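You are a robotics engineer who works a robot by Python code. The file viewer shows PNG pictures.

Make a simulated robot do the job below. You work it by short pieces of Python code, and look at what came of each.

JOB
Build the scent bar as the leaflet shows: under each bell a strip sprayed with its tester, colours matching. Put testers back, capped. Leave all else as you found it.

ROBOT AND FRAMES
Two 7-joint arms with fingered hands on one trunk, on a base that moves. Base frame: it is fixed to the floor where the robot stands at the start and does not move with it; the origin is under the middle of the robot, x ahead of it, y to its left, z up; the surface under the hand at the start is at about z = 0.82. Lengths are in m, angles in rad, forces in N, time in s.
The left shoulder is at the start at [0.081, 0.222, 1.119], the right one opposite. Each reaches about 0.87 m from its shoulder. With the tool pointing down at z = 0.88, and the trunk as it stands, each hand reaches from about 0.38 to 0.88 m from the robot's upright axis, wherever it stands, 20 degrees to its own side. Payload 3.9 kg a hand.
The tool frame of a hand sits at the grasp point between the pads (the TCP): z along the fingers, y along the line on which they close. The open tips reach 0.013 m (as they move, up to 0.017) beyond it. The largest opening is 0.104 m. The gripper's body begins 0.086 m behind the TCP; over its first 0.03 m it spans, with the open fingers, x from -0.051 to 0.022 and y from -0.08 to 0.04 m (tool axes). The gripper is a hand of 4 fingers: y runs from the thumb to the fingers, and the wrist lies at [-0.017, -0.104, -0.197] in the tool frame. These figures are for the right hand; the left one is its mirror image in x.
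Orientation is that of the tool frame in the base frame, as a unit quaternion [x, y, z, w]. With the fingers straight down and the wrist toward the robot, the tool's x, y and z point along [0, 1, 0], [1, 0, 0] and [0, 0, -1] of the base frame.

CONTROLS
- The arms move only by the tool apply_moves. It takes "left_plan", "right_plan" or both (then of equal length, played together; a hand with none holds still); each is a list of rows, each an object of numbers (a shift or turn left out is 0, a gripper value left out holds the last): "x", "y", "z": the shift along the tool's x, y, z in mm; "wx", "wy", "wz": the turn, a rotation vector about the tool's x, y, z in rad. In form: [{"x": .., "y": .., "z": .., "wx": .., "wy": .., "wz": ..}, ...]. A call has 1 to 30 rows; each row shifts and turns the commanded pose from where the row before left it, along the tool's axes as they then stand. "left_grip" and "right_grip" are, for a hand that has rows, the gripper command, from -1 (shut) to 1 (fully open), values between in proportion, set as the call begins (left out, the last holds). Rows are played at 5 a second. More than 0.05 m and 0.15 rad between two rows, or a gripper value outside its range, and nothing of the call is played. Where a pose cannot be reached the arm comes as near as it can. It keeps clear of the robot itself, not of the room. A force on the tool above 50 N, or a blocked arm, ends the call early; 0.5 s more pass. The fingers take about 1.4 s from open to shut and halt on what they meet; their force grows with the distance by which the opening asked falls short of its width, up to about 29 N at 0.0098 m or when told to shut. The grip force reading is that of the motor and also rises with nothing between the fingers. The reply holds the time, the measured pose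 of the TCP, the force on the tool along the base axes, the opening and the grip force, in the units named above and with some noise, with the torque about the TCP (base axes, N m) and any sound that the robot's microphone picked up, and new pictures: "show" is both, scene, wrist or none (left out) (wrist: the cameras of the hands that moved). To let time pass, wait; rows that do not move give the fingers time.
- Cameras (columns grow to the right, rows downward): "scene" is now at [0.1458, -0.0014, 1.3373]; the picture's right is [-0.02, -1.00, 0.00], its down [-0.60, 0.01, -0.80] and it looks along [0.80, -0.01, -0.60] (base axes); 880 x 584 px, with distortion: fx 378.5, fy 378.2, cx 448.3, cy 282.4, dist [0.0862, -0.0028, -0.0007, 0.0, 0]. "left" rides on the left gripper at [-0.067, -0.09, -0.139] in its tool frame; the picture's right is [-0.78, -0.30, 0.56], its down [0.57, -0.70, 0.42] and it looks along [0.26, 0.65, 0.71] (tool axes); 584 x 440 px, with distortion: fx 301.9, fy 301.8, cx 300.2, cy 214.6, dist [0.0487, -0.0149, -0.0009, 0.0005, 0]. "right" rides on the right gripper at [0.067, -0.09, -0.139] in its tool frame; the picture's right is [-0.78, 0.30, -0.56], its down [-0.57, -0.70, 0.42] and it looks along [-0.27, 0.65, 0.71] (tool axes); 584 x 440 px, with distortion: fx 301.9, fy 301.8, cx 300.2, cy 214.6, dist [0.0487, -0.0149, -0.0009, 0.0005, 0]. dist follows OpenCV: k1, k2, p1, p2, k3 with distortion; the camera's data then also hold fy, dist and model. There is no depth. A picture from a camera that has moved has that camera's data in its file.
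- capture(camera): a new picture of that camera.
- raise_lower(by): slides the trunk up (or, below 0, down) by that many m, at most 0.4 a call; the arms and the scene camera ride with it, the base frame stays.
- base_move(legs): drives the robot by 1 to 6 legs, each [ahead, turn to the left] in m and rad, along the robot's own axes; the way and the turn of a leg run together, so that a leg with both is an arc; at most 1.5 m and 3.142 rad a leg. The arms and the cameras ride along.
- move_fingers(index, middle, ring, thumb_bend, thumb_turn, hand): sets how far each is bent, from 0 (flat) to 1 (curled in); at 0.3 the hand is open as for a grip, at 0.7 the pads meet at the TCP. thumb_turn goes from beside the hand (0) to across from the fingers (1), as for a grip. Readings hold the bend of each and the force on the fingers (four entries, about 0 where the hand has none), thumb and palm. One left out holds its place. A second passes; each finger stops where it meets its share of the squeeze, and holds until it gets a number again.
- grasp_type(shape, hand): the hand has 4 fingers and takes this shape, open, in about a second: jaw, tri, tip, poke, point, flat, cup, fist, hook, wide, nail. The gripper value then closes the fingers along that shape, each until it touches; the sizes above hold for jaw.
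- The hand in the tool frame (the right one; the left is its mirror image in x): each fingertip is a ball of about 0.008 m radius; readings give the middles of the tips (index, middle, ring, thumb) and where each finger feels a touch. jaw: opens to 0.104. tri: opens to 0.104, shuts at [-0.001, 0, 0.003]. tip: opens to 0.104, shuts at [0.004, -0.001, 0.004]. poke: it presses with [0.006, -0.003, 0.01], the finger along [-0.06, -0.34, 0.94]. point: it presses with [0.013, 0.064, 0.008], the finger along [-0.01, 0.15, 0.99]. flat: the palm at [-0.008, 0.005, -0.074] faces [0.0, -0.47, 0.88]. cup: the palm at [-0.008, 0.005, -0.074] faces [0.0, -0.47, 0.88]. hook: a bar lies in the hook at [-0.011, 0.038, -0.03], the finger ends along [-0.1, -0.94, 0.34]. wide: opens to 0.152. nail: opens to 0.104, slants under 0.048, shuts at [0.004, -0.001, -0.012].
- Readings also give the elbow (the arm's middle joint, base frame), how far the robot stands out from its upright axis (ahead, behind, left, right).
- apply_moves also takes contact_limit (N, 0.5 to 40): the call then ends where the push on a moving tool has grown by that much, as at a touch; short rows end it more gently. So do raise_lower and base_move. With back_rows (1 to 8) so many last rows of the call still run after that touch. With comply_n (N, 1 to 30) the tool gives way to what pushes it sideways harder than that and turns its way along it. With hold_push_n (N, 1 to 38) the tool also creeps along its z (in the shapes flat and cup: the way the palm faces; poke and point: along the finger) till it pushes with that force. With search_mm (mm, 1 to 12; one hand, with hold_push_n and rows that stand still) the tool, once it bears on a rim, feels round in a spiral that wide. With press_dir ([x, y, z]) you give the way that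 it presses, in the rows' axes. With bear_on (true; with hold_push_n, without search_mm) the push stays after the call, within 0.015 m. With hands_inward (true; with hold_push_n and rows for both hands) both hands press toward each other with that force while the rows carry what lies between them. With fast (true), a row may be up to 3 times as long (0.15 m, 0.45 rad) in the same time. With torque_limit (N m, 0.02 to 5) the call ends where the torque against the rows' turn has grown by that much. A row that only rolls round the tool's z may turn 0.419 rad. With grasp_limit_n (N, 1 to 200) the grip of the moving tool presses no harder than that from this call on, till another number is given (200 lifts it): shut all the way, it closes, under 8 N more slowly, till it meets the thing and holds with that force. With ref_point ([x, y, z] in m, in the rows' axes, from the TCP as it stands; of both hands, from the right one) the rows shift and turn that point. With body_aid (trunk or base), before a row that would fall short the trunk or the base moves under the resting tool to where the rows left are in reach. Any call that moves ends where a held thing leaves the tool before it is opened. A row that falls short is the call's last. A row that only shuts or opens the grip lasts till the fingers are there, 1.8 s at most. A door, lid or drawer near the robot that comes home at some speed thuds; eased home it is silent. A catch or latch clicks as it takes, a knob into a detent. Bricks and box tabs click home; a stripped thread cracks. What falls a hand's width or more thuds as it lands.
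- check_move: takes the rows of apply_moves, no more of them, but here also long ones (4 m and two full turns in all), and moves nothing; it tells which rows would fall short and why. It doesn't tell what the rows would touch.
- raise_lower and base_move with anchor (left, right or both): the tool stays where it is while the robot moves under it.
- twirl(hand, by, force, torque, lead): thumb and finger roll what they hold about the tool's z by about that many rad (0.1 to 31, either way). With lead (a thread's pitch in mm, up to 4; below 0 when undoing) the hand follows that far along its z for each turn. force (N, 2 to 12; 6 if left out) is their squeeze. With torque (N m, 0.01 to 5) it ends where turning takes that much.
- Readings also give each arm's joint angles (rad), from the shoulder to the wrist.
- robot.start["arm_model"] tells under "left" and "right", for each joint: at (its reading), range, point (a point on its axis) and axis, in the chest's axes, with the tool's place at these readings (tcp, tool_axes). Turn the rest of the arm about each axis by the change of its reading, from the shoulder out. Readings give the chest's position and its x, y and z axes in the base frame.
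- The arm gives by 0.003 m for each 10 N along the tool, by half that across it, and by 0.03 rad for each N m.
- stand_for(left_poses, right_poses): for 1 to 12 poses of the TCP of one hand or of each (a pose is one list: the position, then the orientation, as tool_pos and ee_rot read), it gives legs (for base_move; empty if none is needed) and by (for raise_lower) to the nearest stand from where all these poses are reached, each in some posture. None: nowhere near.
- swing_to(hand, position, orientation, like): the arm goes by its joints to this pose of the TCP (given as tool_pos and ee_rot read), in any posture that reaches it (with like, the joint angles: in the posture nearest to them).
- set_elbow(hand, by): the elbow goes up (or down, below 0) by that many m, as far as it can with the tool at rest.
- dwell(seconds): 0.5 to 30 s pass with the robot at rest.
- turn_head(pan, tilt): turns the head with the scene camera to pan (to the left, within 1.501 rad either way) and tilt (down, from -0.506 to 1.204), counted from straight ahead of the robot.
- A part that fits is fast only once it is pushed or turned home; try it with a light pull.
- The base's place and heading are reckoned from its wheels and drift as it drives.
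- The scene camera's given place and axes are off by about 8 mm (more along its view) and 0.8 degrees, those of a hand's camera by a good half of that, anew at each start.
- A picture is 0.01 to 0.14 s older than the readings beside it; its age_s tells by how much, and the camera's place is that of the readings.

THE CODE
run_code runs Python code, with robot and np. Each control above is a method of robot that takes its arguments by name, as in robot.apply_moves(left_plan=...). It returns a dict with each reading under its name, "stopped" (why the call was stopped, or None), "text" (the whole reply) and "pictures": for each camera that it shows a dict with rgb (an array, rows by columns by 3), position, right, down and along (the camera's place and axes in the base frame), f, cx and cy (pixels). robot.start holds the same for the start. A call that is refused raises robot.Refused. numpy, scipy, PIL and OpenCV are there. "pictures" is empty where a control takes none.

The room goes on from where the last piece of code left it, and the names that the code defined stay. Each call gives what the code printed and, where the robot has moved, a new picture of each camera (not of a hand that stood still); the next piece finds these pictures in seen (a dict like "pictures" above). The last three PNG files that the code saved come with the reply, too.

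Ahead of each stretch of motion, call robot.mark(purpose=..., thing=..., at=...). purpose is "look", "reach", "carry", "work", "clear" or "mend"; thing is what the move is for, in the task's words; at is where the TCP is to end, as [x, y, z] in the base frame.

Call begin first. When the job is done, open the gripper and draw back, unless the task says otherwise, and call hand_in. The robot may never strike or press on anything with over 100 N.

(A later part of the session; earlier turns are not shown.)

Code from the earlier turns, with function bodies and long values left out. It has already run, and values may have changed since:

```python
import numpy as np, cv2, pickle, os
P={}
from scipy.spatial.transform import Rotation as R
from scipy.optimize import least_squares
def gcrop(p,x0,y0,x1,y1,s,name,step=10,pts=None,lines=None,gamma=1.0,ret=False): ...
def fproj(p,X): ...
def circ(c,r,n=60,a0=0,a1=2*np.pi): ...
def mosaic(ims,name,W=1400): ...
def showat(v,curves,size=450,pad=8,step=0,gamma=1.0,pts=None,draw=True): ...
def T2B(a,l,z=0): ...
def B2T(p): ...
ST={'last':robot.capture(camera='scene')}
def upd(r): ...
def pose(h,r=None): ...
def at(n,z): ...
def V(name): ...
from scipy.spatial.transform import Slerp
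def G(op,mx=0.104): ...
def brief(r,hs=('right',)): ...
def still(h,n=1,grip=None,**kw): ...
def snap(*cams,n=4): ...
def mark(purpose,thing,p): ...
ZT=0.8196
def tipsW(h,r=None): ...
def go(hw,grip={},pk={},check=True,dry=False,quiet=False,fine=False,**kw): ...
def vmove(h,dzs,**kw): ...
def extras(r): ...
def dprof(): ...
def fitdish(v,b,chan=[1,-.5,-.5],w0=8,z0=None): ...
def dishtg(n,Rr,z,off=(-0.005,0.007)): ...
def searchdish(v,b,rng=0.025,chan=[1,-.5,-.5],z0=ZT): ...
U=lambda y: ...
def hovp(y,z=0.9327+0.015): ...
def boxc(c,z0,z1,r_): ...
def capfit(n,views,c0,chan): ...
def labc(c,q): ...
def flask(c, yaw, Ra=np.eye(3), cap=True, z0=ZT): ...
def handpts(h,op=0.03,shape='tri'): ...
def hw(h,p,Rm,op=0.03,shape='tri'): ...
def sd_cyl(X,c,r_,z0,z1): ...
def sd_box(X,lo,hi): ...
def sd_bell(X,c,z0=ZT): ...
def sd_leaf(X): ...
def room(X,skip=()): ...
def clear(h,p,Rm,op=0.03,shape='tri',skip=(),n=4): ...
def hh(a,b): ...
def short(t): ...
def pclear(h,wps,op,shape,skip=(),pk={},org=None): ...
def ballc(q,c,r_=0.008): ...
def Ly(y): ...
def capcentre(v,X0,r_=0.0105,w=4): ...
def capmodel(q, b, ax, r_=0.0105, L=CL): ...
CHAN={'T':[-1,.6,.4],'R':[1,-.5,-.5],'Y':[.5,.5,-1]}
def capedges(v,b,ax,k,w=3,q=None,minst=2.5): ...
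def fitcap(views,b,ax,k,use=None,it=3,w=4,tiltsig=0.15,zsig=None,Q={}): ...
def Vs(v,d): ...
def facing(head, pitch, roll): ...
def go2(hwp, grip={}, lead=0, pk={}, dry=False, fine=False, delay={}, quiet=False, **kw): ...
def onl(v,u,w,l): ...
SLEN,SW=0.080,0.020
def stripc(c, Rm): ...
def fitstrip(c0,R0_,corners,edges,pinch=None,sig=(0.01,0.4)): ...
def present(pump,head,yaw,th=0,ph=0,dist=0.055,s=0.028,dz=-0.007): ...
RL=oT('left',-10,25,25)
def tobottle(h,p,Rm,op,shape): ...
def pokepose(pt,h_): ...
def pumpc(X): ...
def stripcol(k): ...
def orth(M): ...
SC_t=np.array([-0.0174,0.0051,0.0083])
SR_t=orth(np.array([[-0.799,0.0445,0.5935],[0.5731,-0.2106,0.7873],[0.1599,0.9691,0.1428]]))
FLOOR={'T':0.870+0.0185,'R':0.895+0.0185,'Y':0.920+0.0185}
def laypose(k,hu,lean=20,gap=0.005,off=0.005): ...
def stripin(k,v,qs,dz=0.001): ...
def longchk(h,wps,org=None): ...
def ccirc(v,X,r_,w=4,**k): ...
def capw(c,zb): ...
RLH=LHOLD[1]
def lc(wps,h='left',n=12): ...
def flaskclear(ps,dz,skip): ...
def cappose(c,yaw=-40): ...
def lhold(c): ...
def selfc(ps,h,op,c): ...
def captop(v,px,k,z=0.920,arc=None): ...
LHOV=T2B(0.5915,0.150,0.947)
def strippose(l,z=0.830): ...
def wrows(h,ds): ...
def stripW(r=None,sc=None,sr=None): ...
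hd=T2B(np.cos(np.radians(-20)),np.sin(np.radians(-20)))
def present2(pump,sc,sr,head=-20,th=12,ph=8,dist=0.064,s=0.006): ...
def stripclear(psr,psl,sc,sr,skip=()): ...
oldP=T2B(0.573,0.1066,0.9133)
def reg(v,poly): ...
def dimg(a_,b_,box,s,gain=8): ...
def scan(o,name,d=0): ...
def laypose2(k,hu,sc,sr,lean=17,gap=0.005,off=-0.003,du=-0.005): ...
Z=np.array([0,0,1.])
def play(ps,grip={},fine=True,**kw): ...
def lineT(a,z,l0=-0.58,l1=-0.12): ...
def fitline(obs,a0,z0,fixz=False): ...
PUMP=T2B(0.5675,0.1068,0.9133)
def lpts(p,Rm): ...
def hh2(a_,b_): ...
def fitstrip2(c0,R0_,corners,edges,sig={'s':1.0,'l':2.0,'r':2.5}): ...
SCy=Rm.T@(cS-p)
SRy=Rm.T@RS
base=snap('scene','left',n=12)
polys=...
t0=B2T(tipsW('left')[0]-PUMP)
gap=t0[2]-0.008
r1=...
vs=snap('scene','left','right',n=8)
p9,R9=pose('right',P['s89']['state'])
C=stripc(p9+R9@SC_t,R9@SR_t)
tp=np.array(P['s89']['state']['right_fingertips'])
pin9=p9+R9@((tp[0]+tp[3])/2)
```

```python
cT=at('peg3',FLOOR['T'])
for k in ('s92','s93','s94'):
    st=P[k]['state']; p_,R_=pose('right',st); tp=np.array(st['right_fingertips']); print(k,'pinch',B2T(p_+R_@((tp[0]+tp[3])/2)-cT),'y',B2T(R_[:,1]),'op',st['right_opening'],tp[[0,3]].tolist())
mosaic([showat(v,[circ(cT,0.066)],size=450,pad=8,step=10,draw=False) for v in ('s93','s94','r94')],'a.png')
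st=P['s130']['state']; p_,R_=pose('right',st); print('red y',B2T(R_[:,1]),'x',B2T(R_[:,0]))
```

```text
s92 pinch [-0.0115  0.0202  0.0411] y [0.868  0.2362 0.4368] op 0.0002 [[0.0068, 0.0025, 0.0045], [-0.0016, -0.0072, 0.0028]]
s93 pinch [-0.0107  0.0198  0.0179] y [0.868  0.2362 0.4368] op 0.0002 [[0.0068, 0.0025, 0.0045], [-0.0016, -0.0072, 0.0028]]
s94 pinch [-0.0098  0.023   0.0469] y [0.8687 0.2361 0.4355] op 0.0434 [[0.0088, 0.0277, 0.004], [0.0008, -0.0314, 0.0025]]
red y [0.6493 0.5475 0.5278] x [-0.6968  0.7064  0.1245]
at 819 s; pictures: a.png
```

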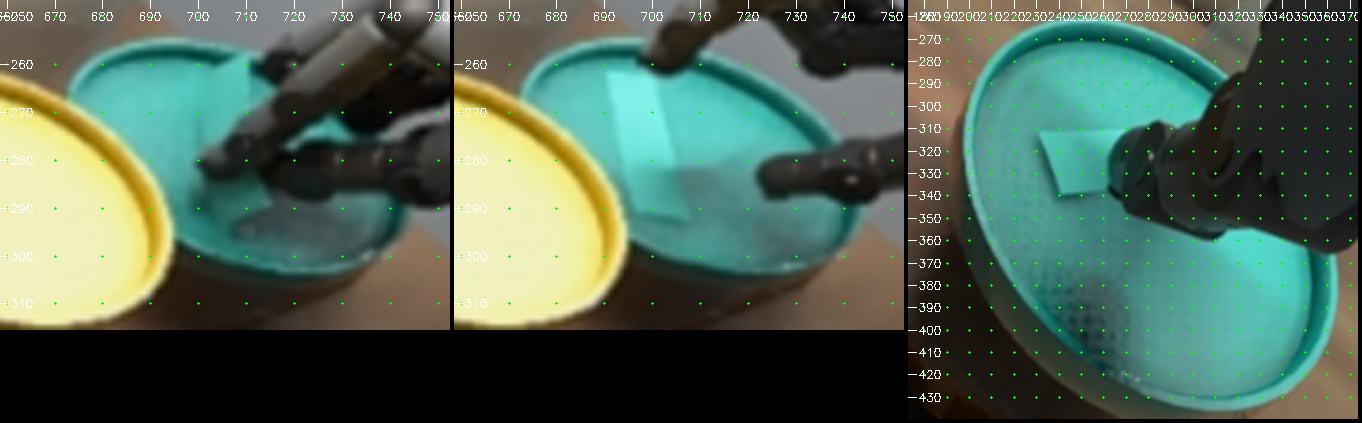

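```python
b,X,D=stripin('T','s94',[(690.7,261.3),(699.7,262),(708,292.3),(695.5,291)])
u=(D[0]-D[3]+D[1]-D[2]); u/=np.linalg.norm(u); print('teal heading',np.degrees(np.arctan2(u[1],u[0])),'centre',D.mean(0))
for nm,pin_,cen,head,yh in (('teal',np.array([-0.0107,0.0198]),D.mean(0),np.degrees(np.arctan2(u[1],u[0])),np.degrees(np.arctan2(0.2362,0.868))),('red',np.array([-0.032,-0.0027]),np.array([-0.015,-0.015]),-37,np.degrees(np.arctan2(0.5475,0.6493)))):
    d=cen-pin_; yv=np.array([np.cos(np.radians(yh)),np.sin(np.radians(yh))]); xv=np.array([-yv[1],yv[0]]); uv=np.array([np.cos(np.radians(head)),np.sin(np.radians(head))]); nv=np.array([-uv[1],uv[0]])
    print(nm,'heading rel. y',head-yh,'centre from pinch: along y',d@yv,'along x',d@xv,'| along strip',d@uv,'normal',d@nv)
```

```text
s94 [ 0.2818 -0.6328  0.0586] [ 0.2836 -0.6314] [ 0.4487 -0.5271  0.87  ] 114
s94 corners from dish centre [[0.0473, -0.0165], [0.039, -0.0307], [-0.0245, 0.0155], [-0.0134, 0.0336]] radii [0.0501 0.0497 0.0289 0.0362] sides [0.0787 0.0165 0.0785 0.0213] centre [0.0121 0.0005]
teal heading -37.79487904328192 centre [0.0121 0.0005]
teal heading rel. y -53.0175975858817 centre from pinch: along y 0.01694444568821553 along x -0.024632957372610488 | along strip 0.029870571874679765 normal -0.0012828735250683398
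red heading rel. y -77.13811488522683 centre from pinch: along y 0.005067398866678715 along x -0.02036201042937517 | along strip 0.020979128455574172 normal 0.00040763862000312094
at 819 s; pictures: none, as the robot has not moved
```

```python
HU=-10; pl_,Rl_=laypose2('Y',HU,SCy,SRy,gap=0.0,off=0.007,du=0.0); p,Rm=pose('right')
tp=np.array(ST['last']['right_fingertips']); cYd=at('peg2',FLOOR['Y']); print([(B2T(pl_+Rl_@t-cYd)) for t in tp[[0,3]]],'y',B2T(Rl_[:,1]))
wr=[(p+T2B(0.0,-0.03,0.06),Rm),(T2B(0.52,-0.22,1.02),Slerp([0,1],R.from_matrix([Rm,Rl_]))(0.6).as_matrix()),(pl_+[0,0,0.045],Rl_),(pl_+[0,0,0.02],Rl_)]
wl=[(pose('left')[0]+T2B(0.004,0.014,0.014),RL),(LHOV,RLH)]
ps=go2({'left':wl,'right':wr},dry=True,pk=dict(v=0.2,rad=0.03))
print([hh2(a_,b_)[0] for a_,b_ in zip(ps['right'],ps['left'])])
print(stripclear(ps['right'],ps['left'],SCy,SRy)); print(pclear('right',wr,0.002,'tip'))
o=[]
for b_ in ps['left']:
    Y,r2=lpts(*b_); o.append(round(1000*(np.minimum(sd_cyl(Y,B2T(PUMP),0.006,0.88,0.9135),sd_cyl(Y,B2T(PUMP),0.025,ZT,0.88))-r2).min()))
print(o)
```

```text
[array([-0.0269,  0.0203,  0.017 ]), array([-0.0264,  0.0079,  0.0128])] y [0.7457 0.4336 0.5059]
DRY 16 every row is in reach
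[33, 54, 89, 126, 160, 192, 226, 262, 299, 335, 371, 407, 444, 476, 489, 490]
[('botY', 33), ('botY', 43), ('botY', 67), ('bellY', 82), ('bellY', 70), ('bellY', 62), ('bellY', 59), ('bellY', 64), ('dishR', 79), ('botR', 76), ('botR', 73), ('dishY', 51), ('dishY', 42), ('dishY', 35), ('dishY', 21), ('dishY', 12)]
[('dishY', 17), ('botY', 34), ('leaf', 67), ('bellY', 70)]
[14, 19, 24, 28, 29, 31, 32, 34, 36, 38, 40, 42, 43, 44, 45, 45]
at 819 s; pictures: scene
```

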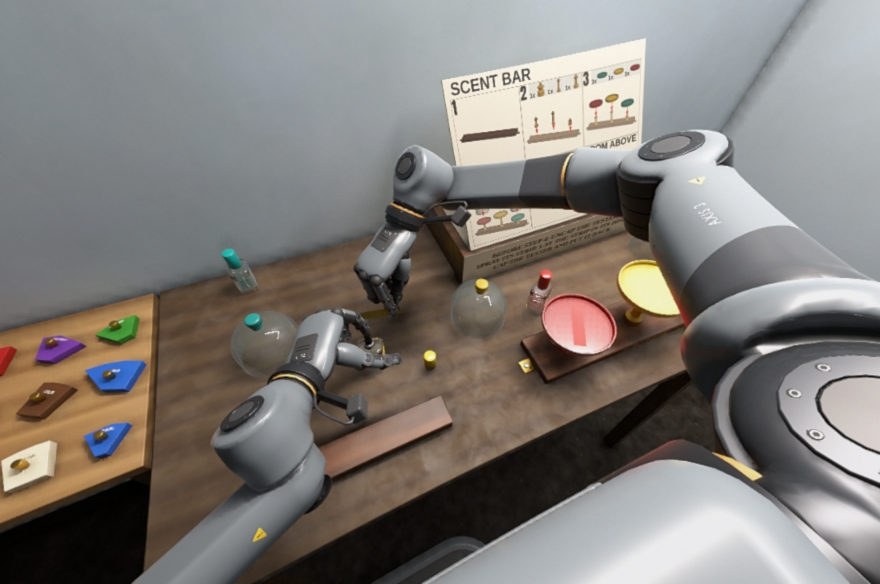

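```python
mark('carry','yellow strip',pl_)
r=go2({'left':wl,'right':wr},pk=dict(v=0.2,rad=0.03)); extras(r)
vs=snap('scene','right',n=10)
C=stripc(*stripW(None,SCy,SRy)); Cc=[np.vstack([C,C[:1]]),circ(cYd+[0,0,0.0075],0.0587)]
mosaic([showat(v,Cc,size=660,pad=10,gamma=1.0,step=10) for v in vs]+[showat(v,Cc,size=660,pad=10,gamma=1.0,step=10,draw=False) for v in vs],'a.png')
```

```text
16 rows
left T [0.5906 0.1504 0.9466] B [ 0.6091 -0.0205  0.9466] F [0.0, 0.2, -0.1] M [0.01, -0.01, 0.01] op 0.061 gf 0.1 ff [0.0, 0.0, 0.0, 0.0, 0.0, 0.0]
   q [0.766, 1.045, -1.264, 2.035, 0.901, -0.305, 1.234] elbowT [0.3379 0.5996 1.1639] z [-0.4316 -0.5923 -0.6804] tips [[-0.0072, 0.0084, 0.0037], [0.0109, -0.0031, -0.046], [0.0298, -0.0073, -0.0534], [-0.0568, -0.0479, -0.0098]]
right T [ 0.4205 -0.3694  0.9779] B [ 0.3006 -0.4721  0.9779] F [-0.2, 0.2, -1.1] M [-0.03, 0.01, 0.03] op 0.0 gf 9.2 ff [0.0, 0.0, 0.0, 0.0, 0.0, 0.1]
   q [0.564, 2.042, -1.873, 1.684, 0.703, 1.236, 0.641] elbowT [ 0.1571 -0.3346  1.3621] z [ 0.4353  0.3046 -0.8472] tips [[0.0072, 0.0041, 0.0035], [-0.0121, -0.0012, -0.0585], [-0.0298, -0.0051, -0.0645], [-0.0036, -0.0038, 0.0033]]
t 823.0 stopped None chest z 1.2601 {"left joints allow a turn about the tool's z of": [5.934, -2.443], "right joints allow a turn about the tool's z of": [1.222, -4.538]}
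[]
views ['s161', 'r161']
at 823 s; pictures: scene, right, left, a.png
```

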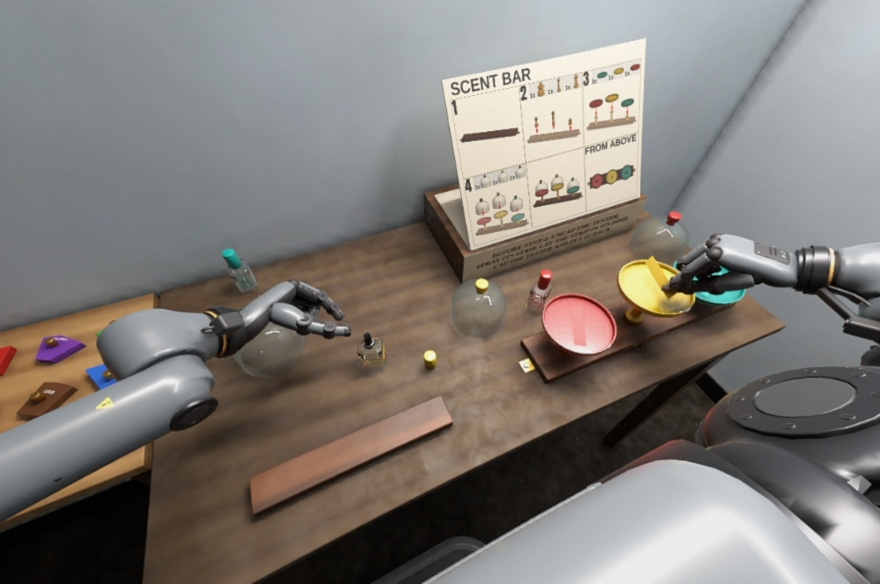

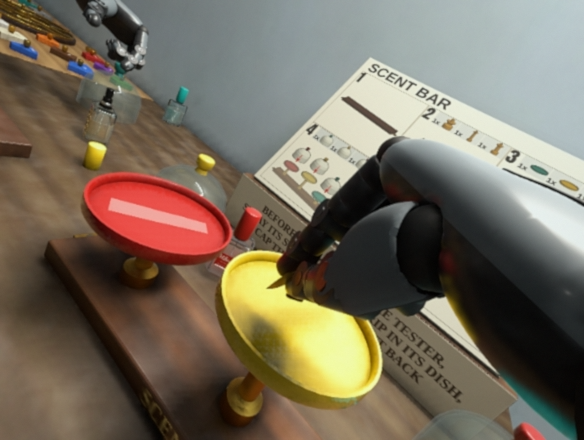

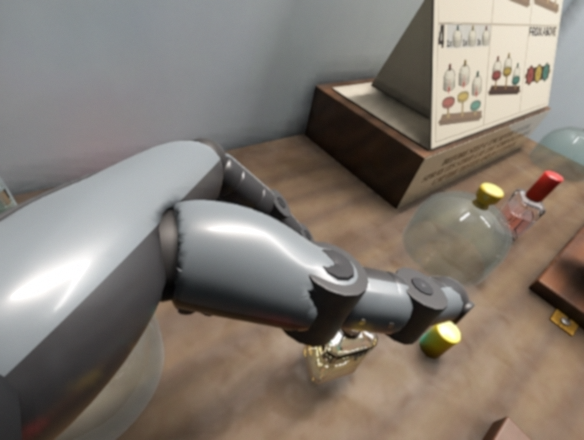

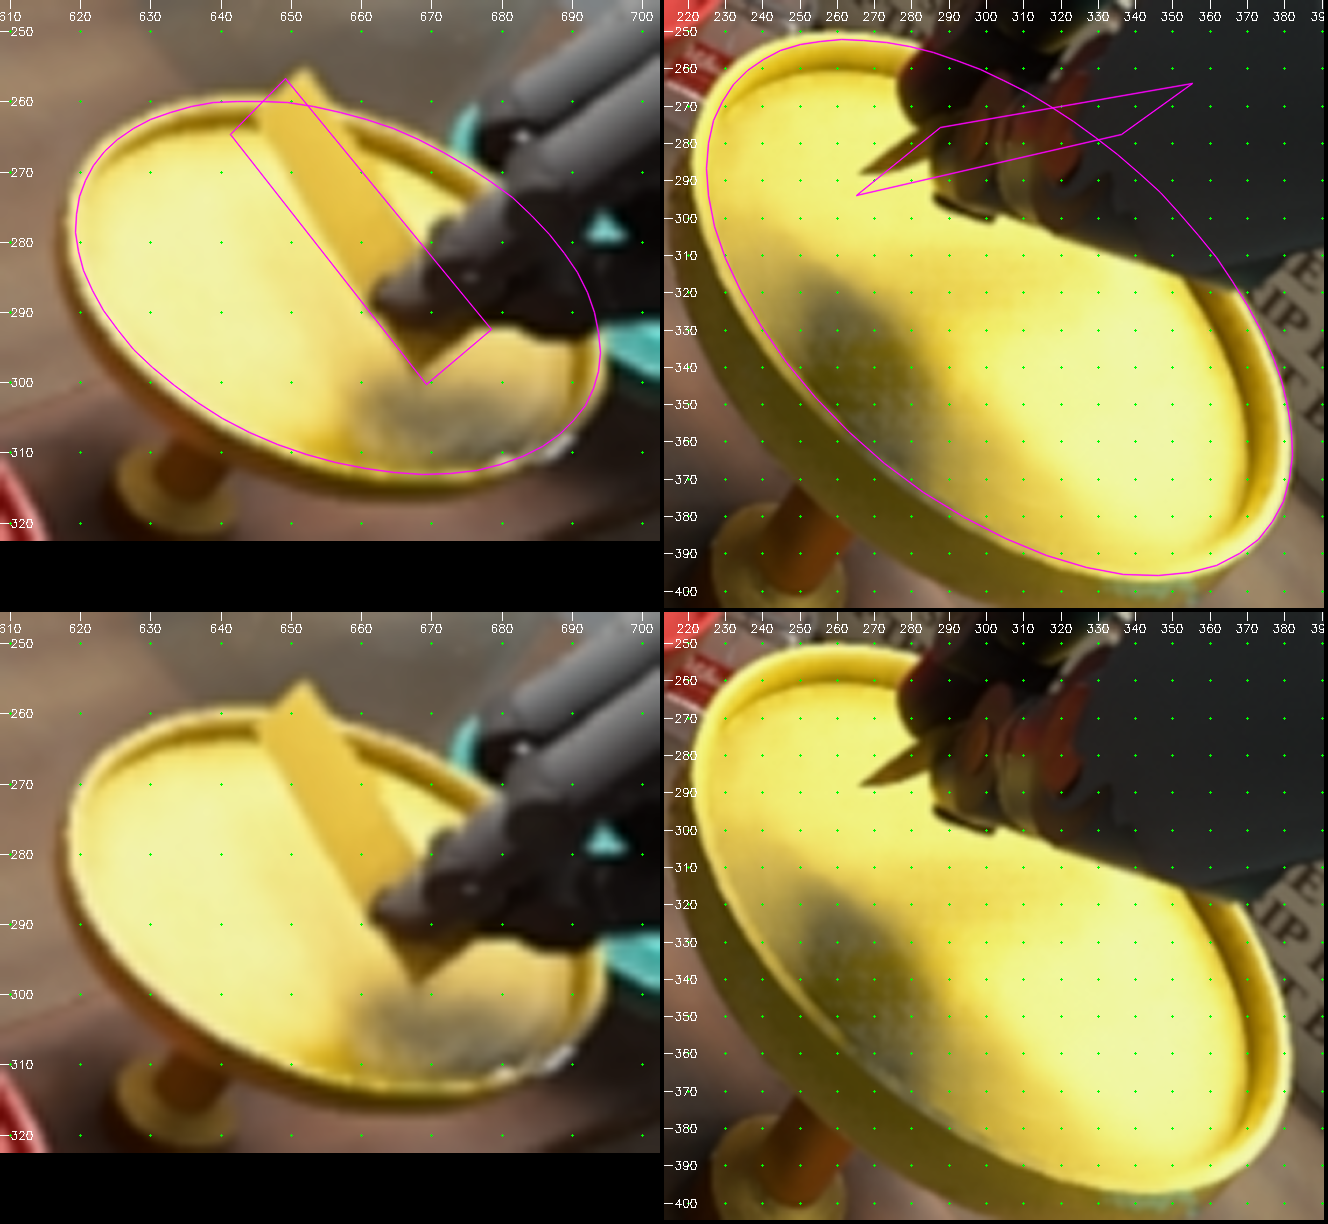

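```python
c_,R_=stripW(None,SCy,SRy)
cS,RS=fitstrip2(c_,R_,[('s161',3,(668,299)),('s161',1,(652.3,255)),('s161',0,(644.8,261.5)),('r161',3,(266,288.5))],[('s161',(1,2),(668,280.5)),('s161',(0,3),(660,287)),('s161',(2,3),(676,292.3)),('r161',(2,3),(282,276.5)),('r161',(0,3),(284,284))],sig={'s':1.0,'r':4.0})
print('u',B2T(RS[:,0]),'n',B2T(RS[:,2])); print([B2T(x-cYd) for x in stripc(cS,RS)])
p,Rm=pose('right'); SCy2=Rm.T@(cS-p); SRy2=Rm.T@RS; tp=np.array(ST['last']['right_fingertips']); print(SCy2,SRy2,'pinch in strip',SRy2.T@((tp[0]+tp[3])/2-SCy2)); print([B2T(t-cYd) for t in tipsW('right')[[0,3]]])
for v in ('s161','r161'):
    z0=FLOOR['Y']-0.0185; b=searchdish(v,at('peg2',z0),0.007,CHAN['Y'],z0); b,e=fitdish(v,b,w0=1.5,chan=CHAN['Y'],z0=z0); print(B2T(b-at('peg2',z0)))
```

```text
[-0.7  0.2  0.2 -1.4 -2.2  0.5  0.2 -0.4  3.2 -0.2  1.4 -0.5  1.5 -0.4 -1.3  0.4 -0.   0.1 -0.2  0.   0.1  0.1 -0.1]
u [ 0.971  -0.2339  0.0502] n [0.2046 0.9206 0.3326]
[array([ 0.0416, -0.0021,  0.024 ]), array([ 0.0392, -0.0083,  0.0428]), array([-0.0385,  0.0104,  0.0388]), array([-0.036 ,  0.0166,  0.0199])]
[-0.0247  0.0153  0.0138] [[-0.7405  0.0244  0.6716]
 [ 0.6464 -0.2475  0.7217]
 [ 0.1838  0.9686  0.1674]] pinch in strip [-0.0313 -0.0057  0.0051]
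[array([-0.0287,  0.0205,  0.0397]), array([-0.0284,  0.0083,  0.0341])]
s161 [ 0.325  -0.491   0.0609] [ 0.325  -0.4903] [ 0.4489 -0.3801  0.92  ] 140
[-0.0002  0.0008  0.    ]
r161 [ 0.3253 -0.4901  0.0603] [ 0.3253 -0.4901] [ 0.4492 -0.3798  0.92  ] 78
[0.0001 0.0011 0.    ]
at 823 s; pictures: none, as the robot has not moved
```

```python
u_=RS[:,0].copy(); u_[2]=0; u_/=np.linalg.norm(u_); nh=np.cross(Z,u_)
Rn=R.from_rotvec(nh*np.radians(3.5)).as_matrix()@Rm
tg=p+nh*0.002-u_*0.002-Z*0.0215
r=go({'right':[(tg,Rn)]},fine=True,pk=dict(v=0.04,acc=0.1),contact_limit=1.5); extras(r)
vs=snap('scene','right',n=10)
C=stripc(*stripW(None,SCy2,SRy2)); Cc=[np.vstack([C,C[:1]]),circ(cYd+[0,0,0.0075],0.0587)]
print([B2T(x-cYd) for x in C],[B2T(t-cYd) for t in tipsW('right')[[0,3]]])
mosaic([showat(v,Cc,size=660,pad=10,gamma=1.0,step=10) for v in vs]+[showat(v,Cc,size=660,pad=10,gamma=1.6,step=10,draw=False) for v in vs],'a.png')
```

```text
6 rows
right T [ 0.4202 -0.3677  0.9562] B [ 0.3008 -0.4704  0.9562] F [-0.7, 0.3, 0.1] M [-0.03, 0.01, 0.05] op 0.0 gf 9.1 ff [0.1, 0.0, 0.0, 0.1, 0.0, 0.0]
   q [0.55, 1.988, -1.869, 1.646, 0.689, 1.216, 0.681] elbowT [ 0.1666 -0.3378  1.349 ] z [ 0.3911  0.3354 -0.857 ] tips [[0.0072, 0.0041, 0.0035], [-0.0121, -0.0012, -0.0585], [-0.0298, -0.0051, -0.0645], [-0.0036, -0.0038, 0.0033]]
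t 824.7 stopped None chest z 1.26 {"right joints allow a turn about the tool's z of": [1.222, -4.538]}
[]
views ['s162', 'r162']
[array([ 0.0404,  0.0001, -0.0021]), array([ 0.039 , -0.0065,  0.0167]), array([-0.0388,  0.012 ,  0.0176]), array([-0.0375,  0.0187, -0.0012])] [array([-0.0289,  0.0222,  0.0182]), array([-0.0289,  0.0101,  0.0123])]
at 825 s; pictures: scene, right, a.png
```

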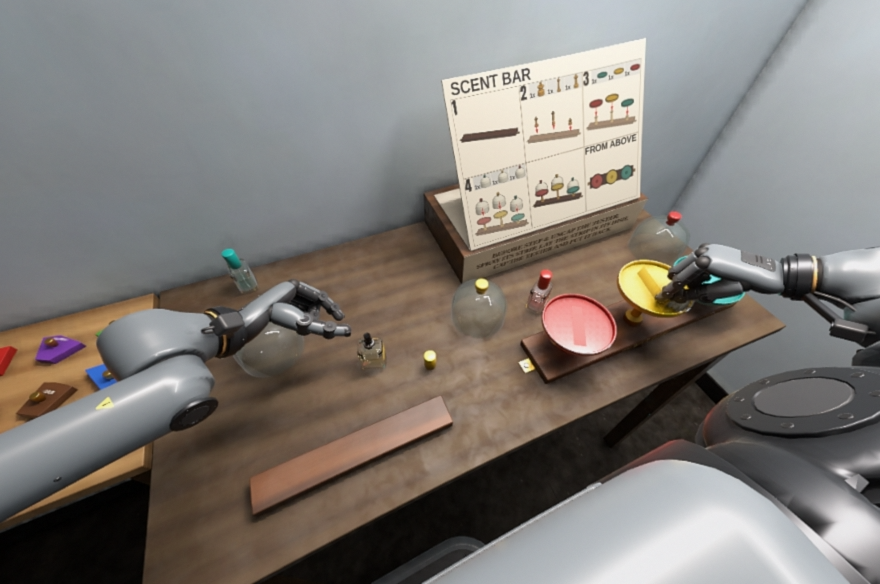

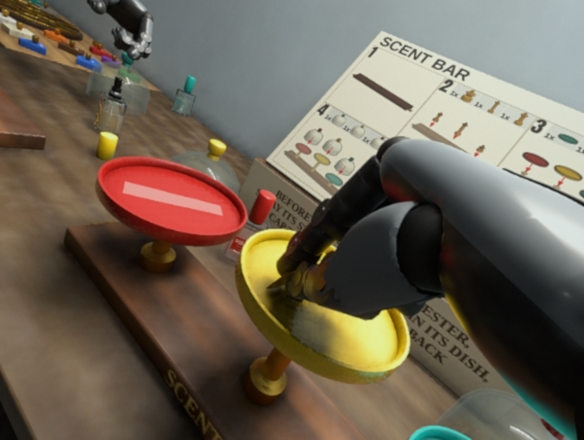

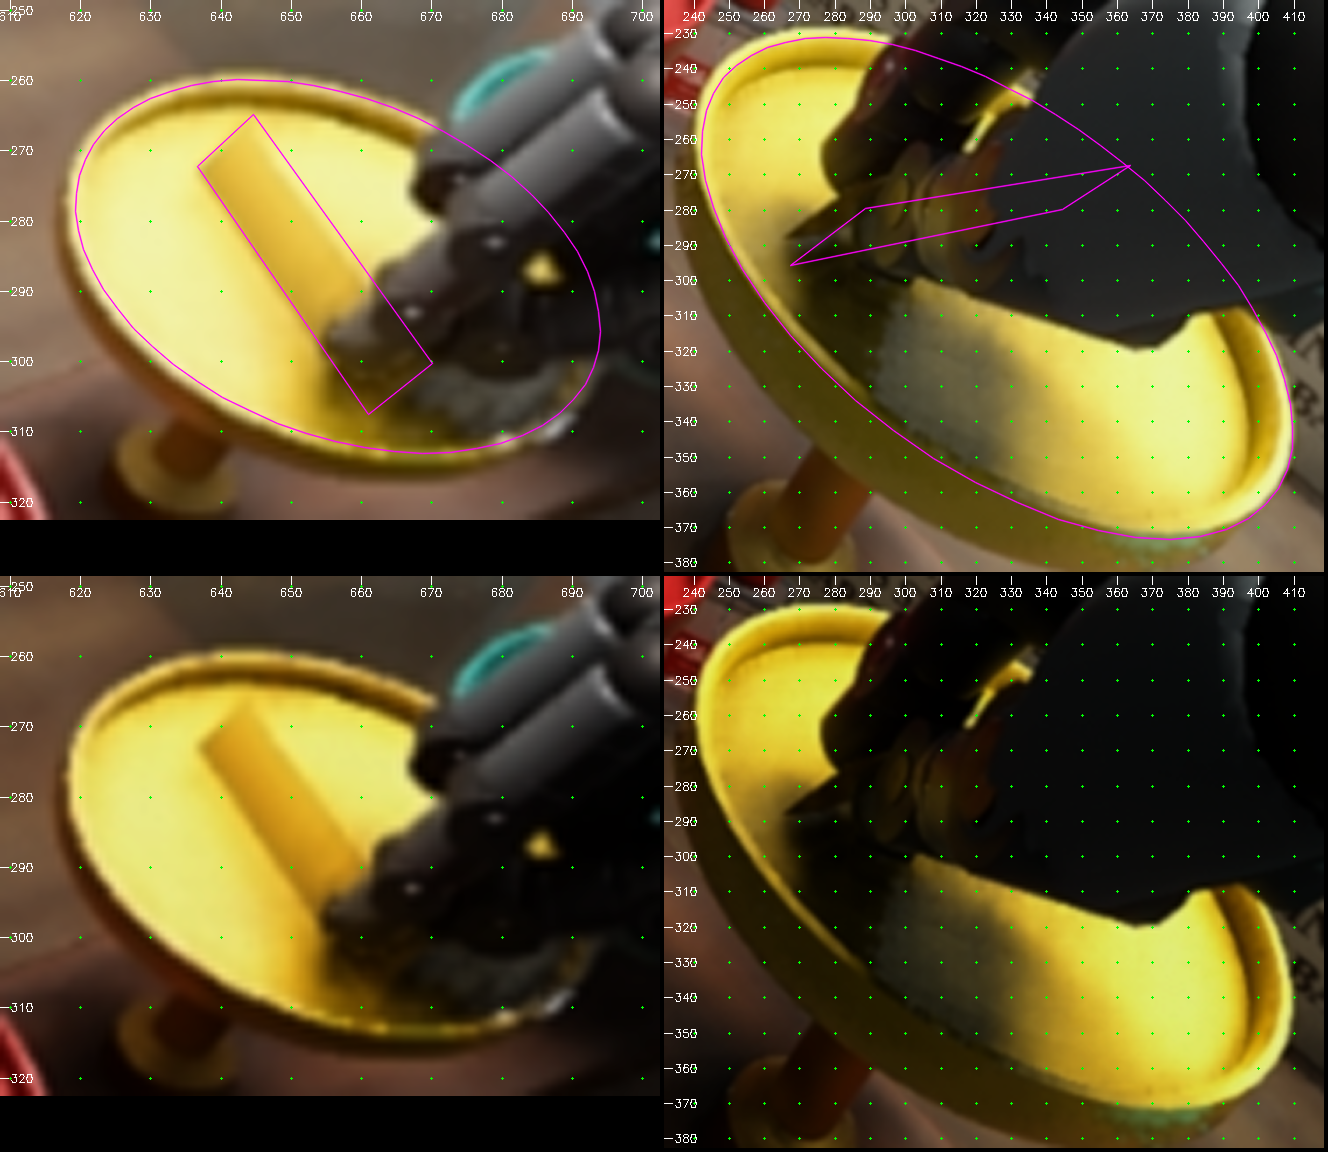

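```python
mark('clear','yellow strip',pose('right')[0]+[0,0,0.05])
r=still('right',2,grip=G(0.009)); extras(r)
vs=snap('scene','right',n=8); print([B2T(t-cYd) for t in tipsW('right')[[0,3]]])
mosaic([showat(v,Cc,size=660,pad=10,gamma=1.6 if v[0]=='s' else 0.7,step=10,draw=False) for v in vs],'a.png')
```

```text
right T [ 0.4204 -0.3666  0.9561] B [ 0.3013 -0.4694  0.9561] F [0.1, 0.3, 2.4] M [0.0, 0.04, 0.01] op 0.0109 gf 0.0 ff [0.0, 0.0, 0.0, 0.0, 2.2, 0.0]
   q [0.55, 1.99, -1.869, 1.648, 0.689, 1.216, 0.681] elbowT [ 0.1632 -0.3351  1.3503] z [ 0.3936  0.3356 -0.8558] tips [[0.0083, 0.013, 0.0036], [-0.0119, -0.0043, -0.0457], [-0.03, -0.0064, -0.0543], [0.001, -0.0131, 0.0029]]
t 825.9 stopped None chest z 1.2601 {'left_mean force': [0.03, 0.14, 0.07], 'right_mean force': [0.34, 0.33, 0.55], 'right_touch': [None, None, None, [-0.0067, -0.0141, 0.0125]], "right joints allow a turn about the tool's z of": [1.222, -4.538]}
[]
views ['s163', 'r163']
[array([-0.0225,  0.028 ,  0.0224]), array([-0.0386,  0.0107,  0.0091])]
at 827 s; pictures: scene, right, a.png
```

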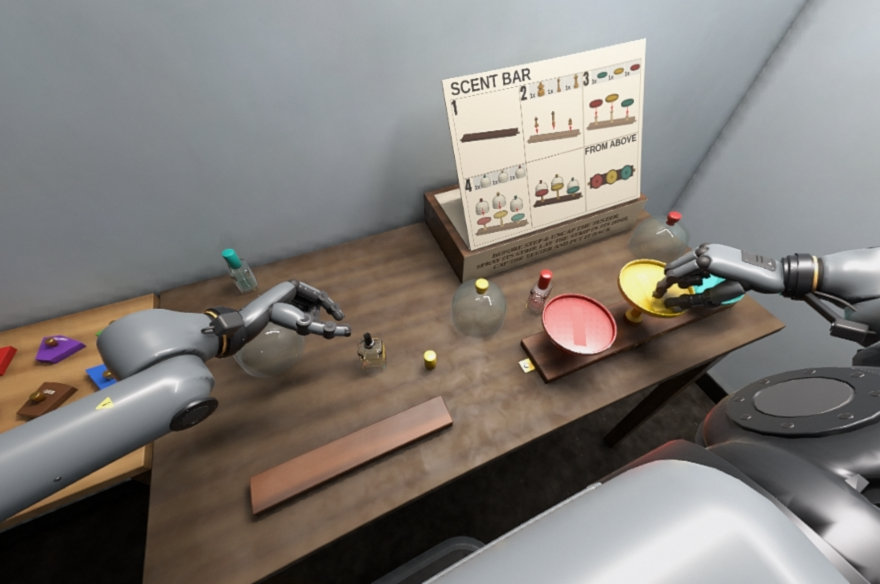

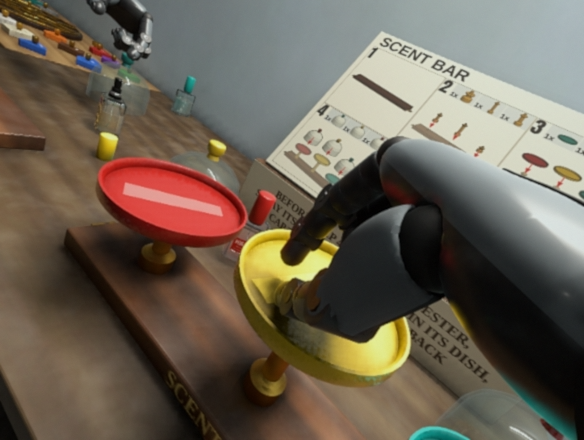

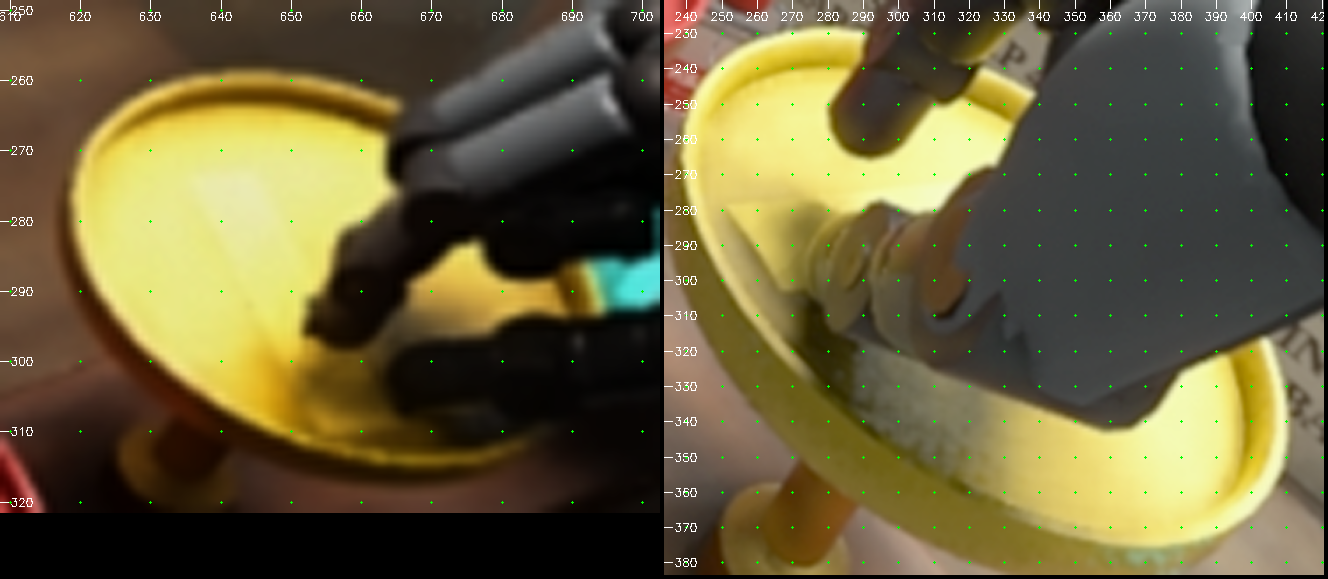

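```python
r=vmove('right',[1.5,2.5,4,8,12,13,9]); extras(r)
vs=snap('scene','right',n=12)
mosaic([showat(v,[circ(cYd+[0,0,0.0075],0.0587)],size=660,pad=10,gamma=3 if v[0]=='s' else 1.5,step=10,draw=False) for v in vs],'a.png')
```

```text
right T [ 0.4226 -0.3659  1.0048] B [ 0.3036 -0.4693  1.0048] F [-0.6, 1.2, 0.2] M [-0.02, -0.03, 0.01] op 0.0106 gf 0.1 ff [0.0, 0.0, 0.0, 0.0, 0.0, 0.0]
   q [0.56, 2.121, -1.815, 1.721, 0.628, 1.215, 0.773] elbowT [ 0.1464 -0.326   1.3807] z [ 0.3917  0.3328 -0.8578] tips [[0.0083, 0.013, 0.0036], [-0.0119, -0.0043, -0.0457], [-0.03, -0.0064, -0.0543], [0.0001, -0.0136, 0.0029]]
t 828.2 stopped None chest z 1.26 {"right joints allow a turn about the tool's z of": [4.014, -4.712]}
[]
views ['s164', 'r164']
at 828 s; pictures: scene, right, a.png
```

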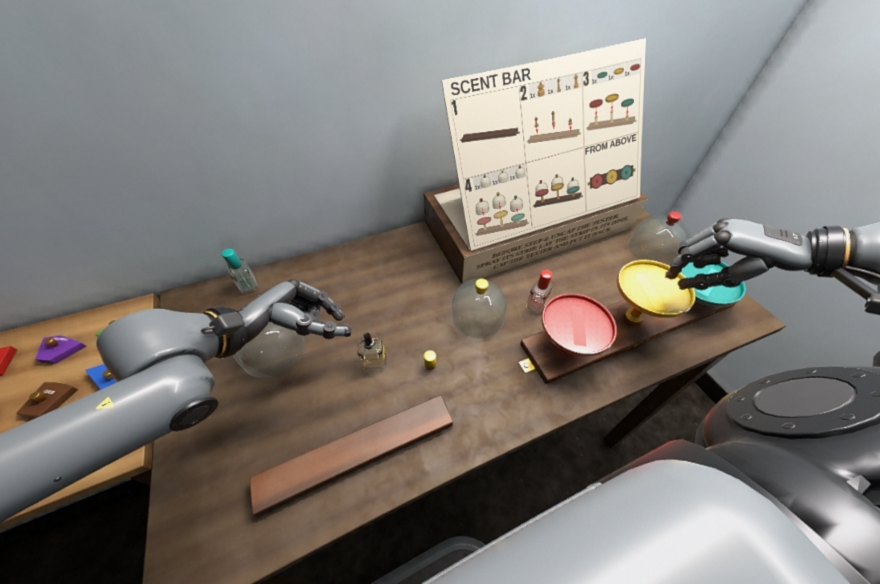

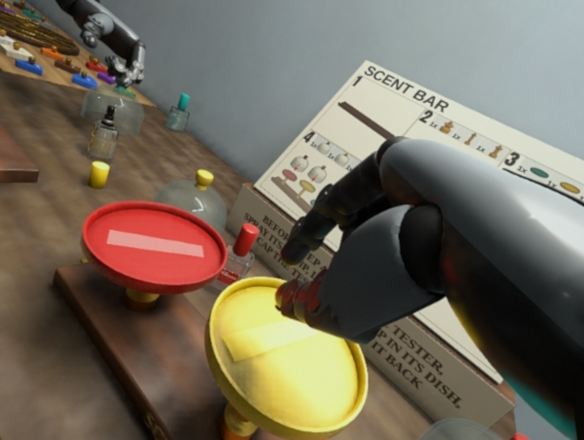

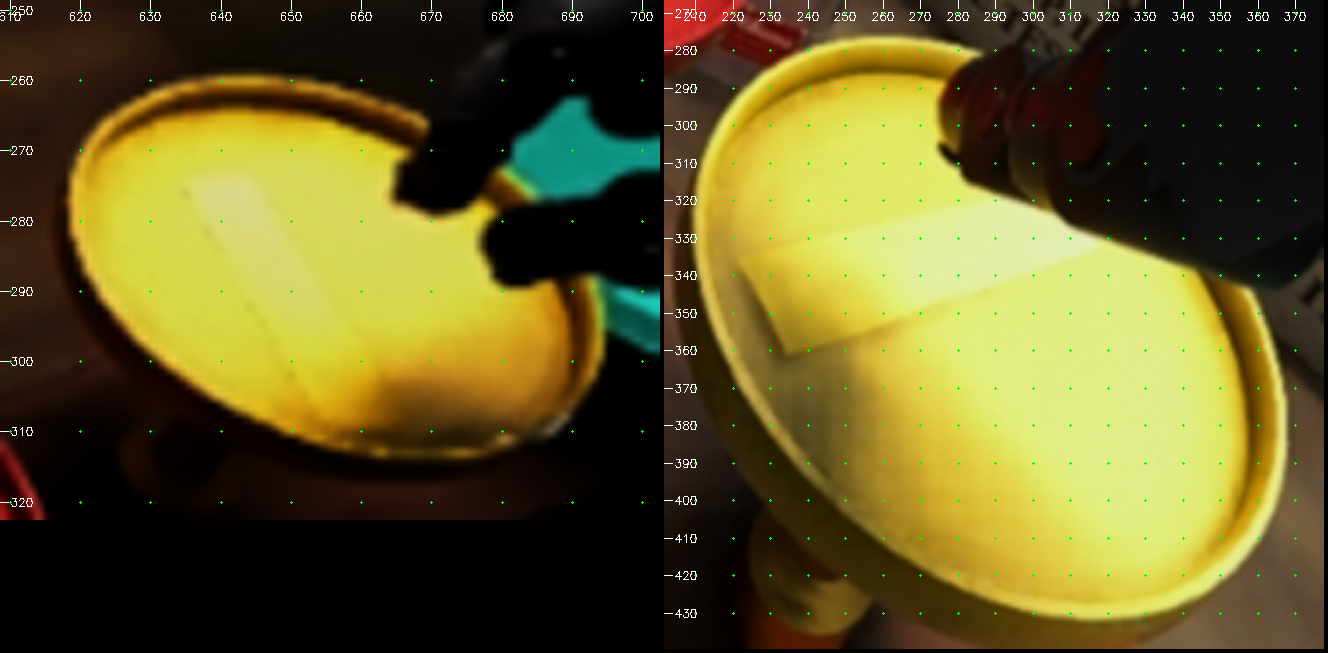

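```python
b,X,D=stripin('Y','r164',[(221.7,336),(286,319.5),(316,332),(234.5,361.5)])
u=(D[1]-D[0])/np.linalg.norm(D[1]-D[0])+(D[2]-D[3])/np.linalg.norm(D[2]-D[3]); u/=np.linalg.norm(u); n_=np.array([u[1],-u[0]]); cen=(D[0]+D[3])/2+u*SLEN/2
print(cen,np.degrees(np.arctan2(u[1],u[0])),np.linalg.norm([cen+u*SLEN/2*i+n_*SW/2*j for i in(1,-1) for j in (1,-1)],axis=1))
b2,X2,D2=stripin('Y','s164',[(655,309.5),(635,274.7),(644,273.5),(665,306.5)])
im=gcrop(V('r164'),205,310,285,390,9,None,10,ret=True,lines=[fproj(V('r164'),circ(np.r_[b[:2],FLOOR['Y']],rr_)) for rr_ in (0.0505,0.053)])
mosaic([im,gcrop(V('r163'),235,260,315,340,9,None,10,ret=True)],'a.png')
```

```text
r164 [ 0.3206 -0.4891  0.0608] [ 0.3203 -0.4888] [ 0.4441 -0.3799  0.92  ] 35
r164 corners from dish centre [[-0.0342, 0.0302], [0.0197, 0.0148], [0.0341, -0.007], [-0.0391, 0.0123]] radii [0.0456 0.0246 0.0348 0.041 ] sides [0.0186 0.056  0.0261 0.0757] centre [-0.0049  0.0126]
[0.0019 0.0107] -15.344386231813582 [0.039  0.0442 0.041  0.0459]
s164 [ 0.325  -0.491   0.0609] [ 0.325  -0.4905] [ 0.4491 -0.3803  0.92  ] 145
s164 corners from dish centre [[-0.0374, 0.0317], [0.0355, 0.0091], [0.0315, -0.0073], [-0.039, 0.0124]] radii [0.0491 0.0366 0.0324 0.0409] sides [0.0194 0.0763 0.0169 0.0732] centre [-0.0024  0.0115]
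at 828 s; pictures: a.png
```

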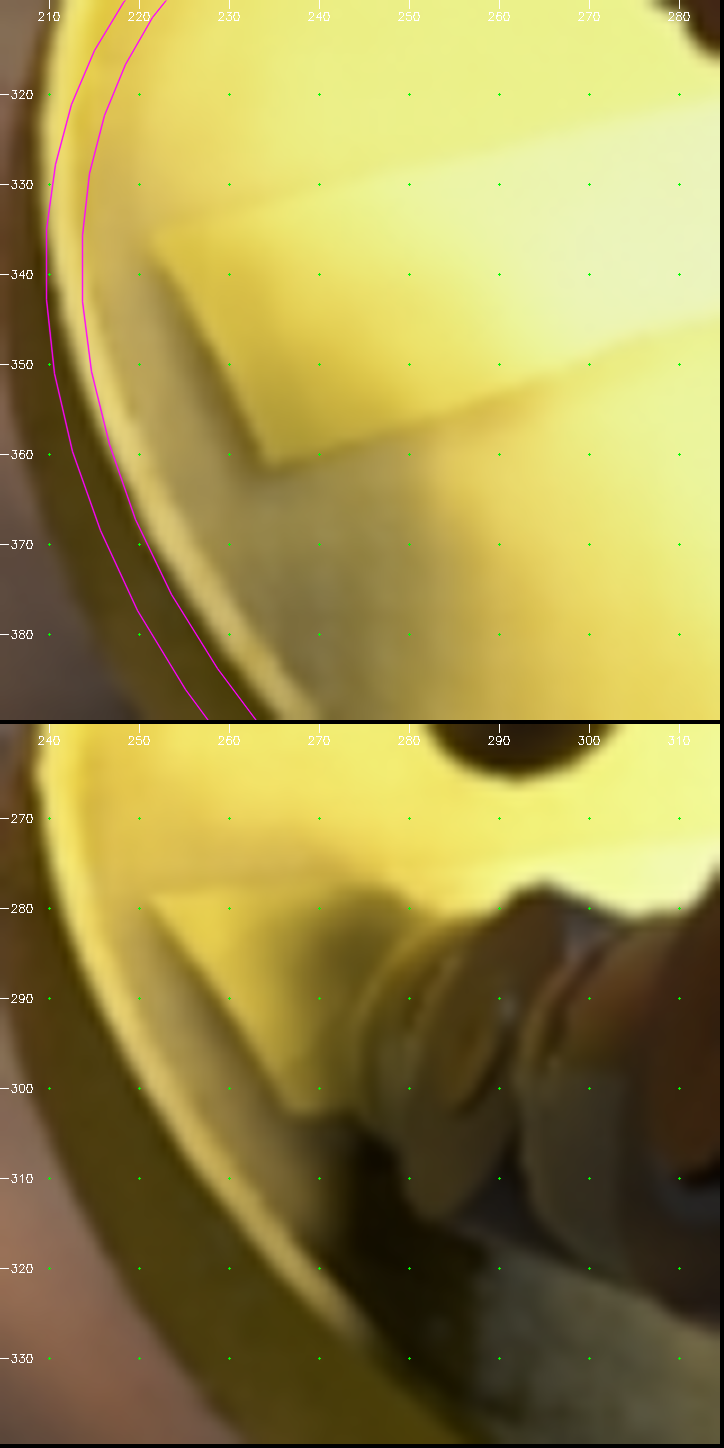

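```python
zr=FLOOR['Y']+0.0075
ims=[]
for bb_ in (b,at('peg2',0)):
    ims.append(gcrop(V('r164'),200,270,375,440,3.8,None,0,ret=True,lines=[fproj(V('r164'),circ(np.r_[bb_[:2],zr],rr_)) for rr_ in (0.057,0.060)]+[fproj(V('r164'),circ(np.r_[bb_[:2],FLOOR['Y']],0.057))]))
bx=(610,250,705,325)
ims+= [gcrop(V('s149'),*bx,4.6,None,0,ret=True),gcrop(V('s164'),*bx,4.6,None,0,ret=True),dimg('s149','s164',bx,4.6,gain=2)]
mosaic(ims,'a.png')
```

```text
at 828 s; pictures: a.png
```

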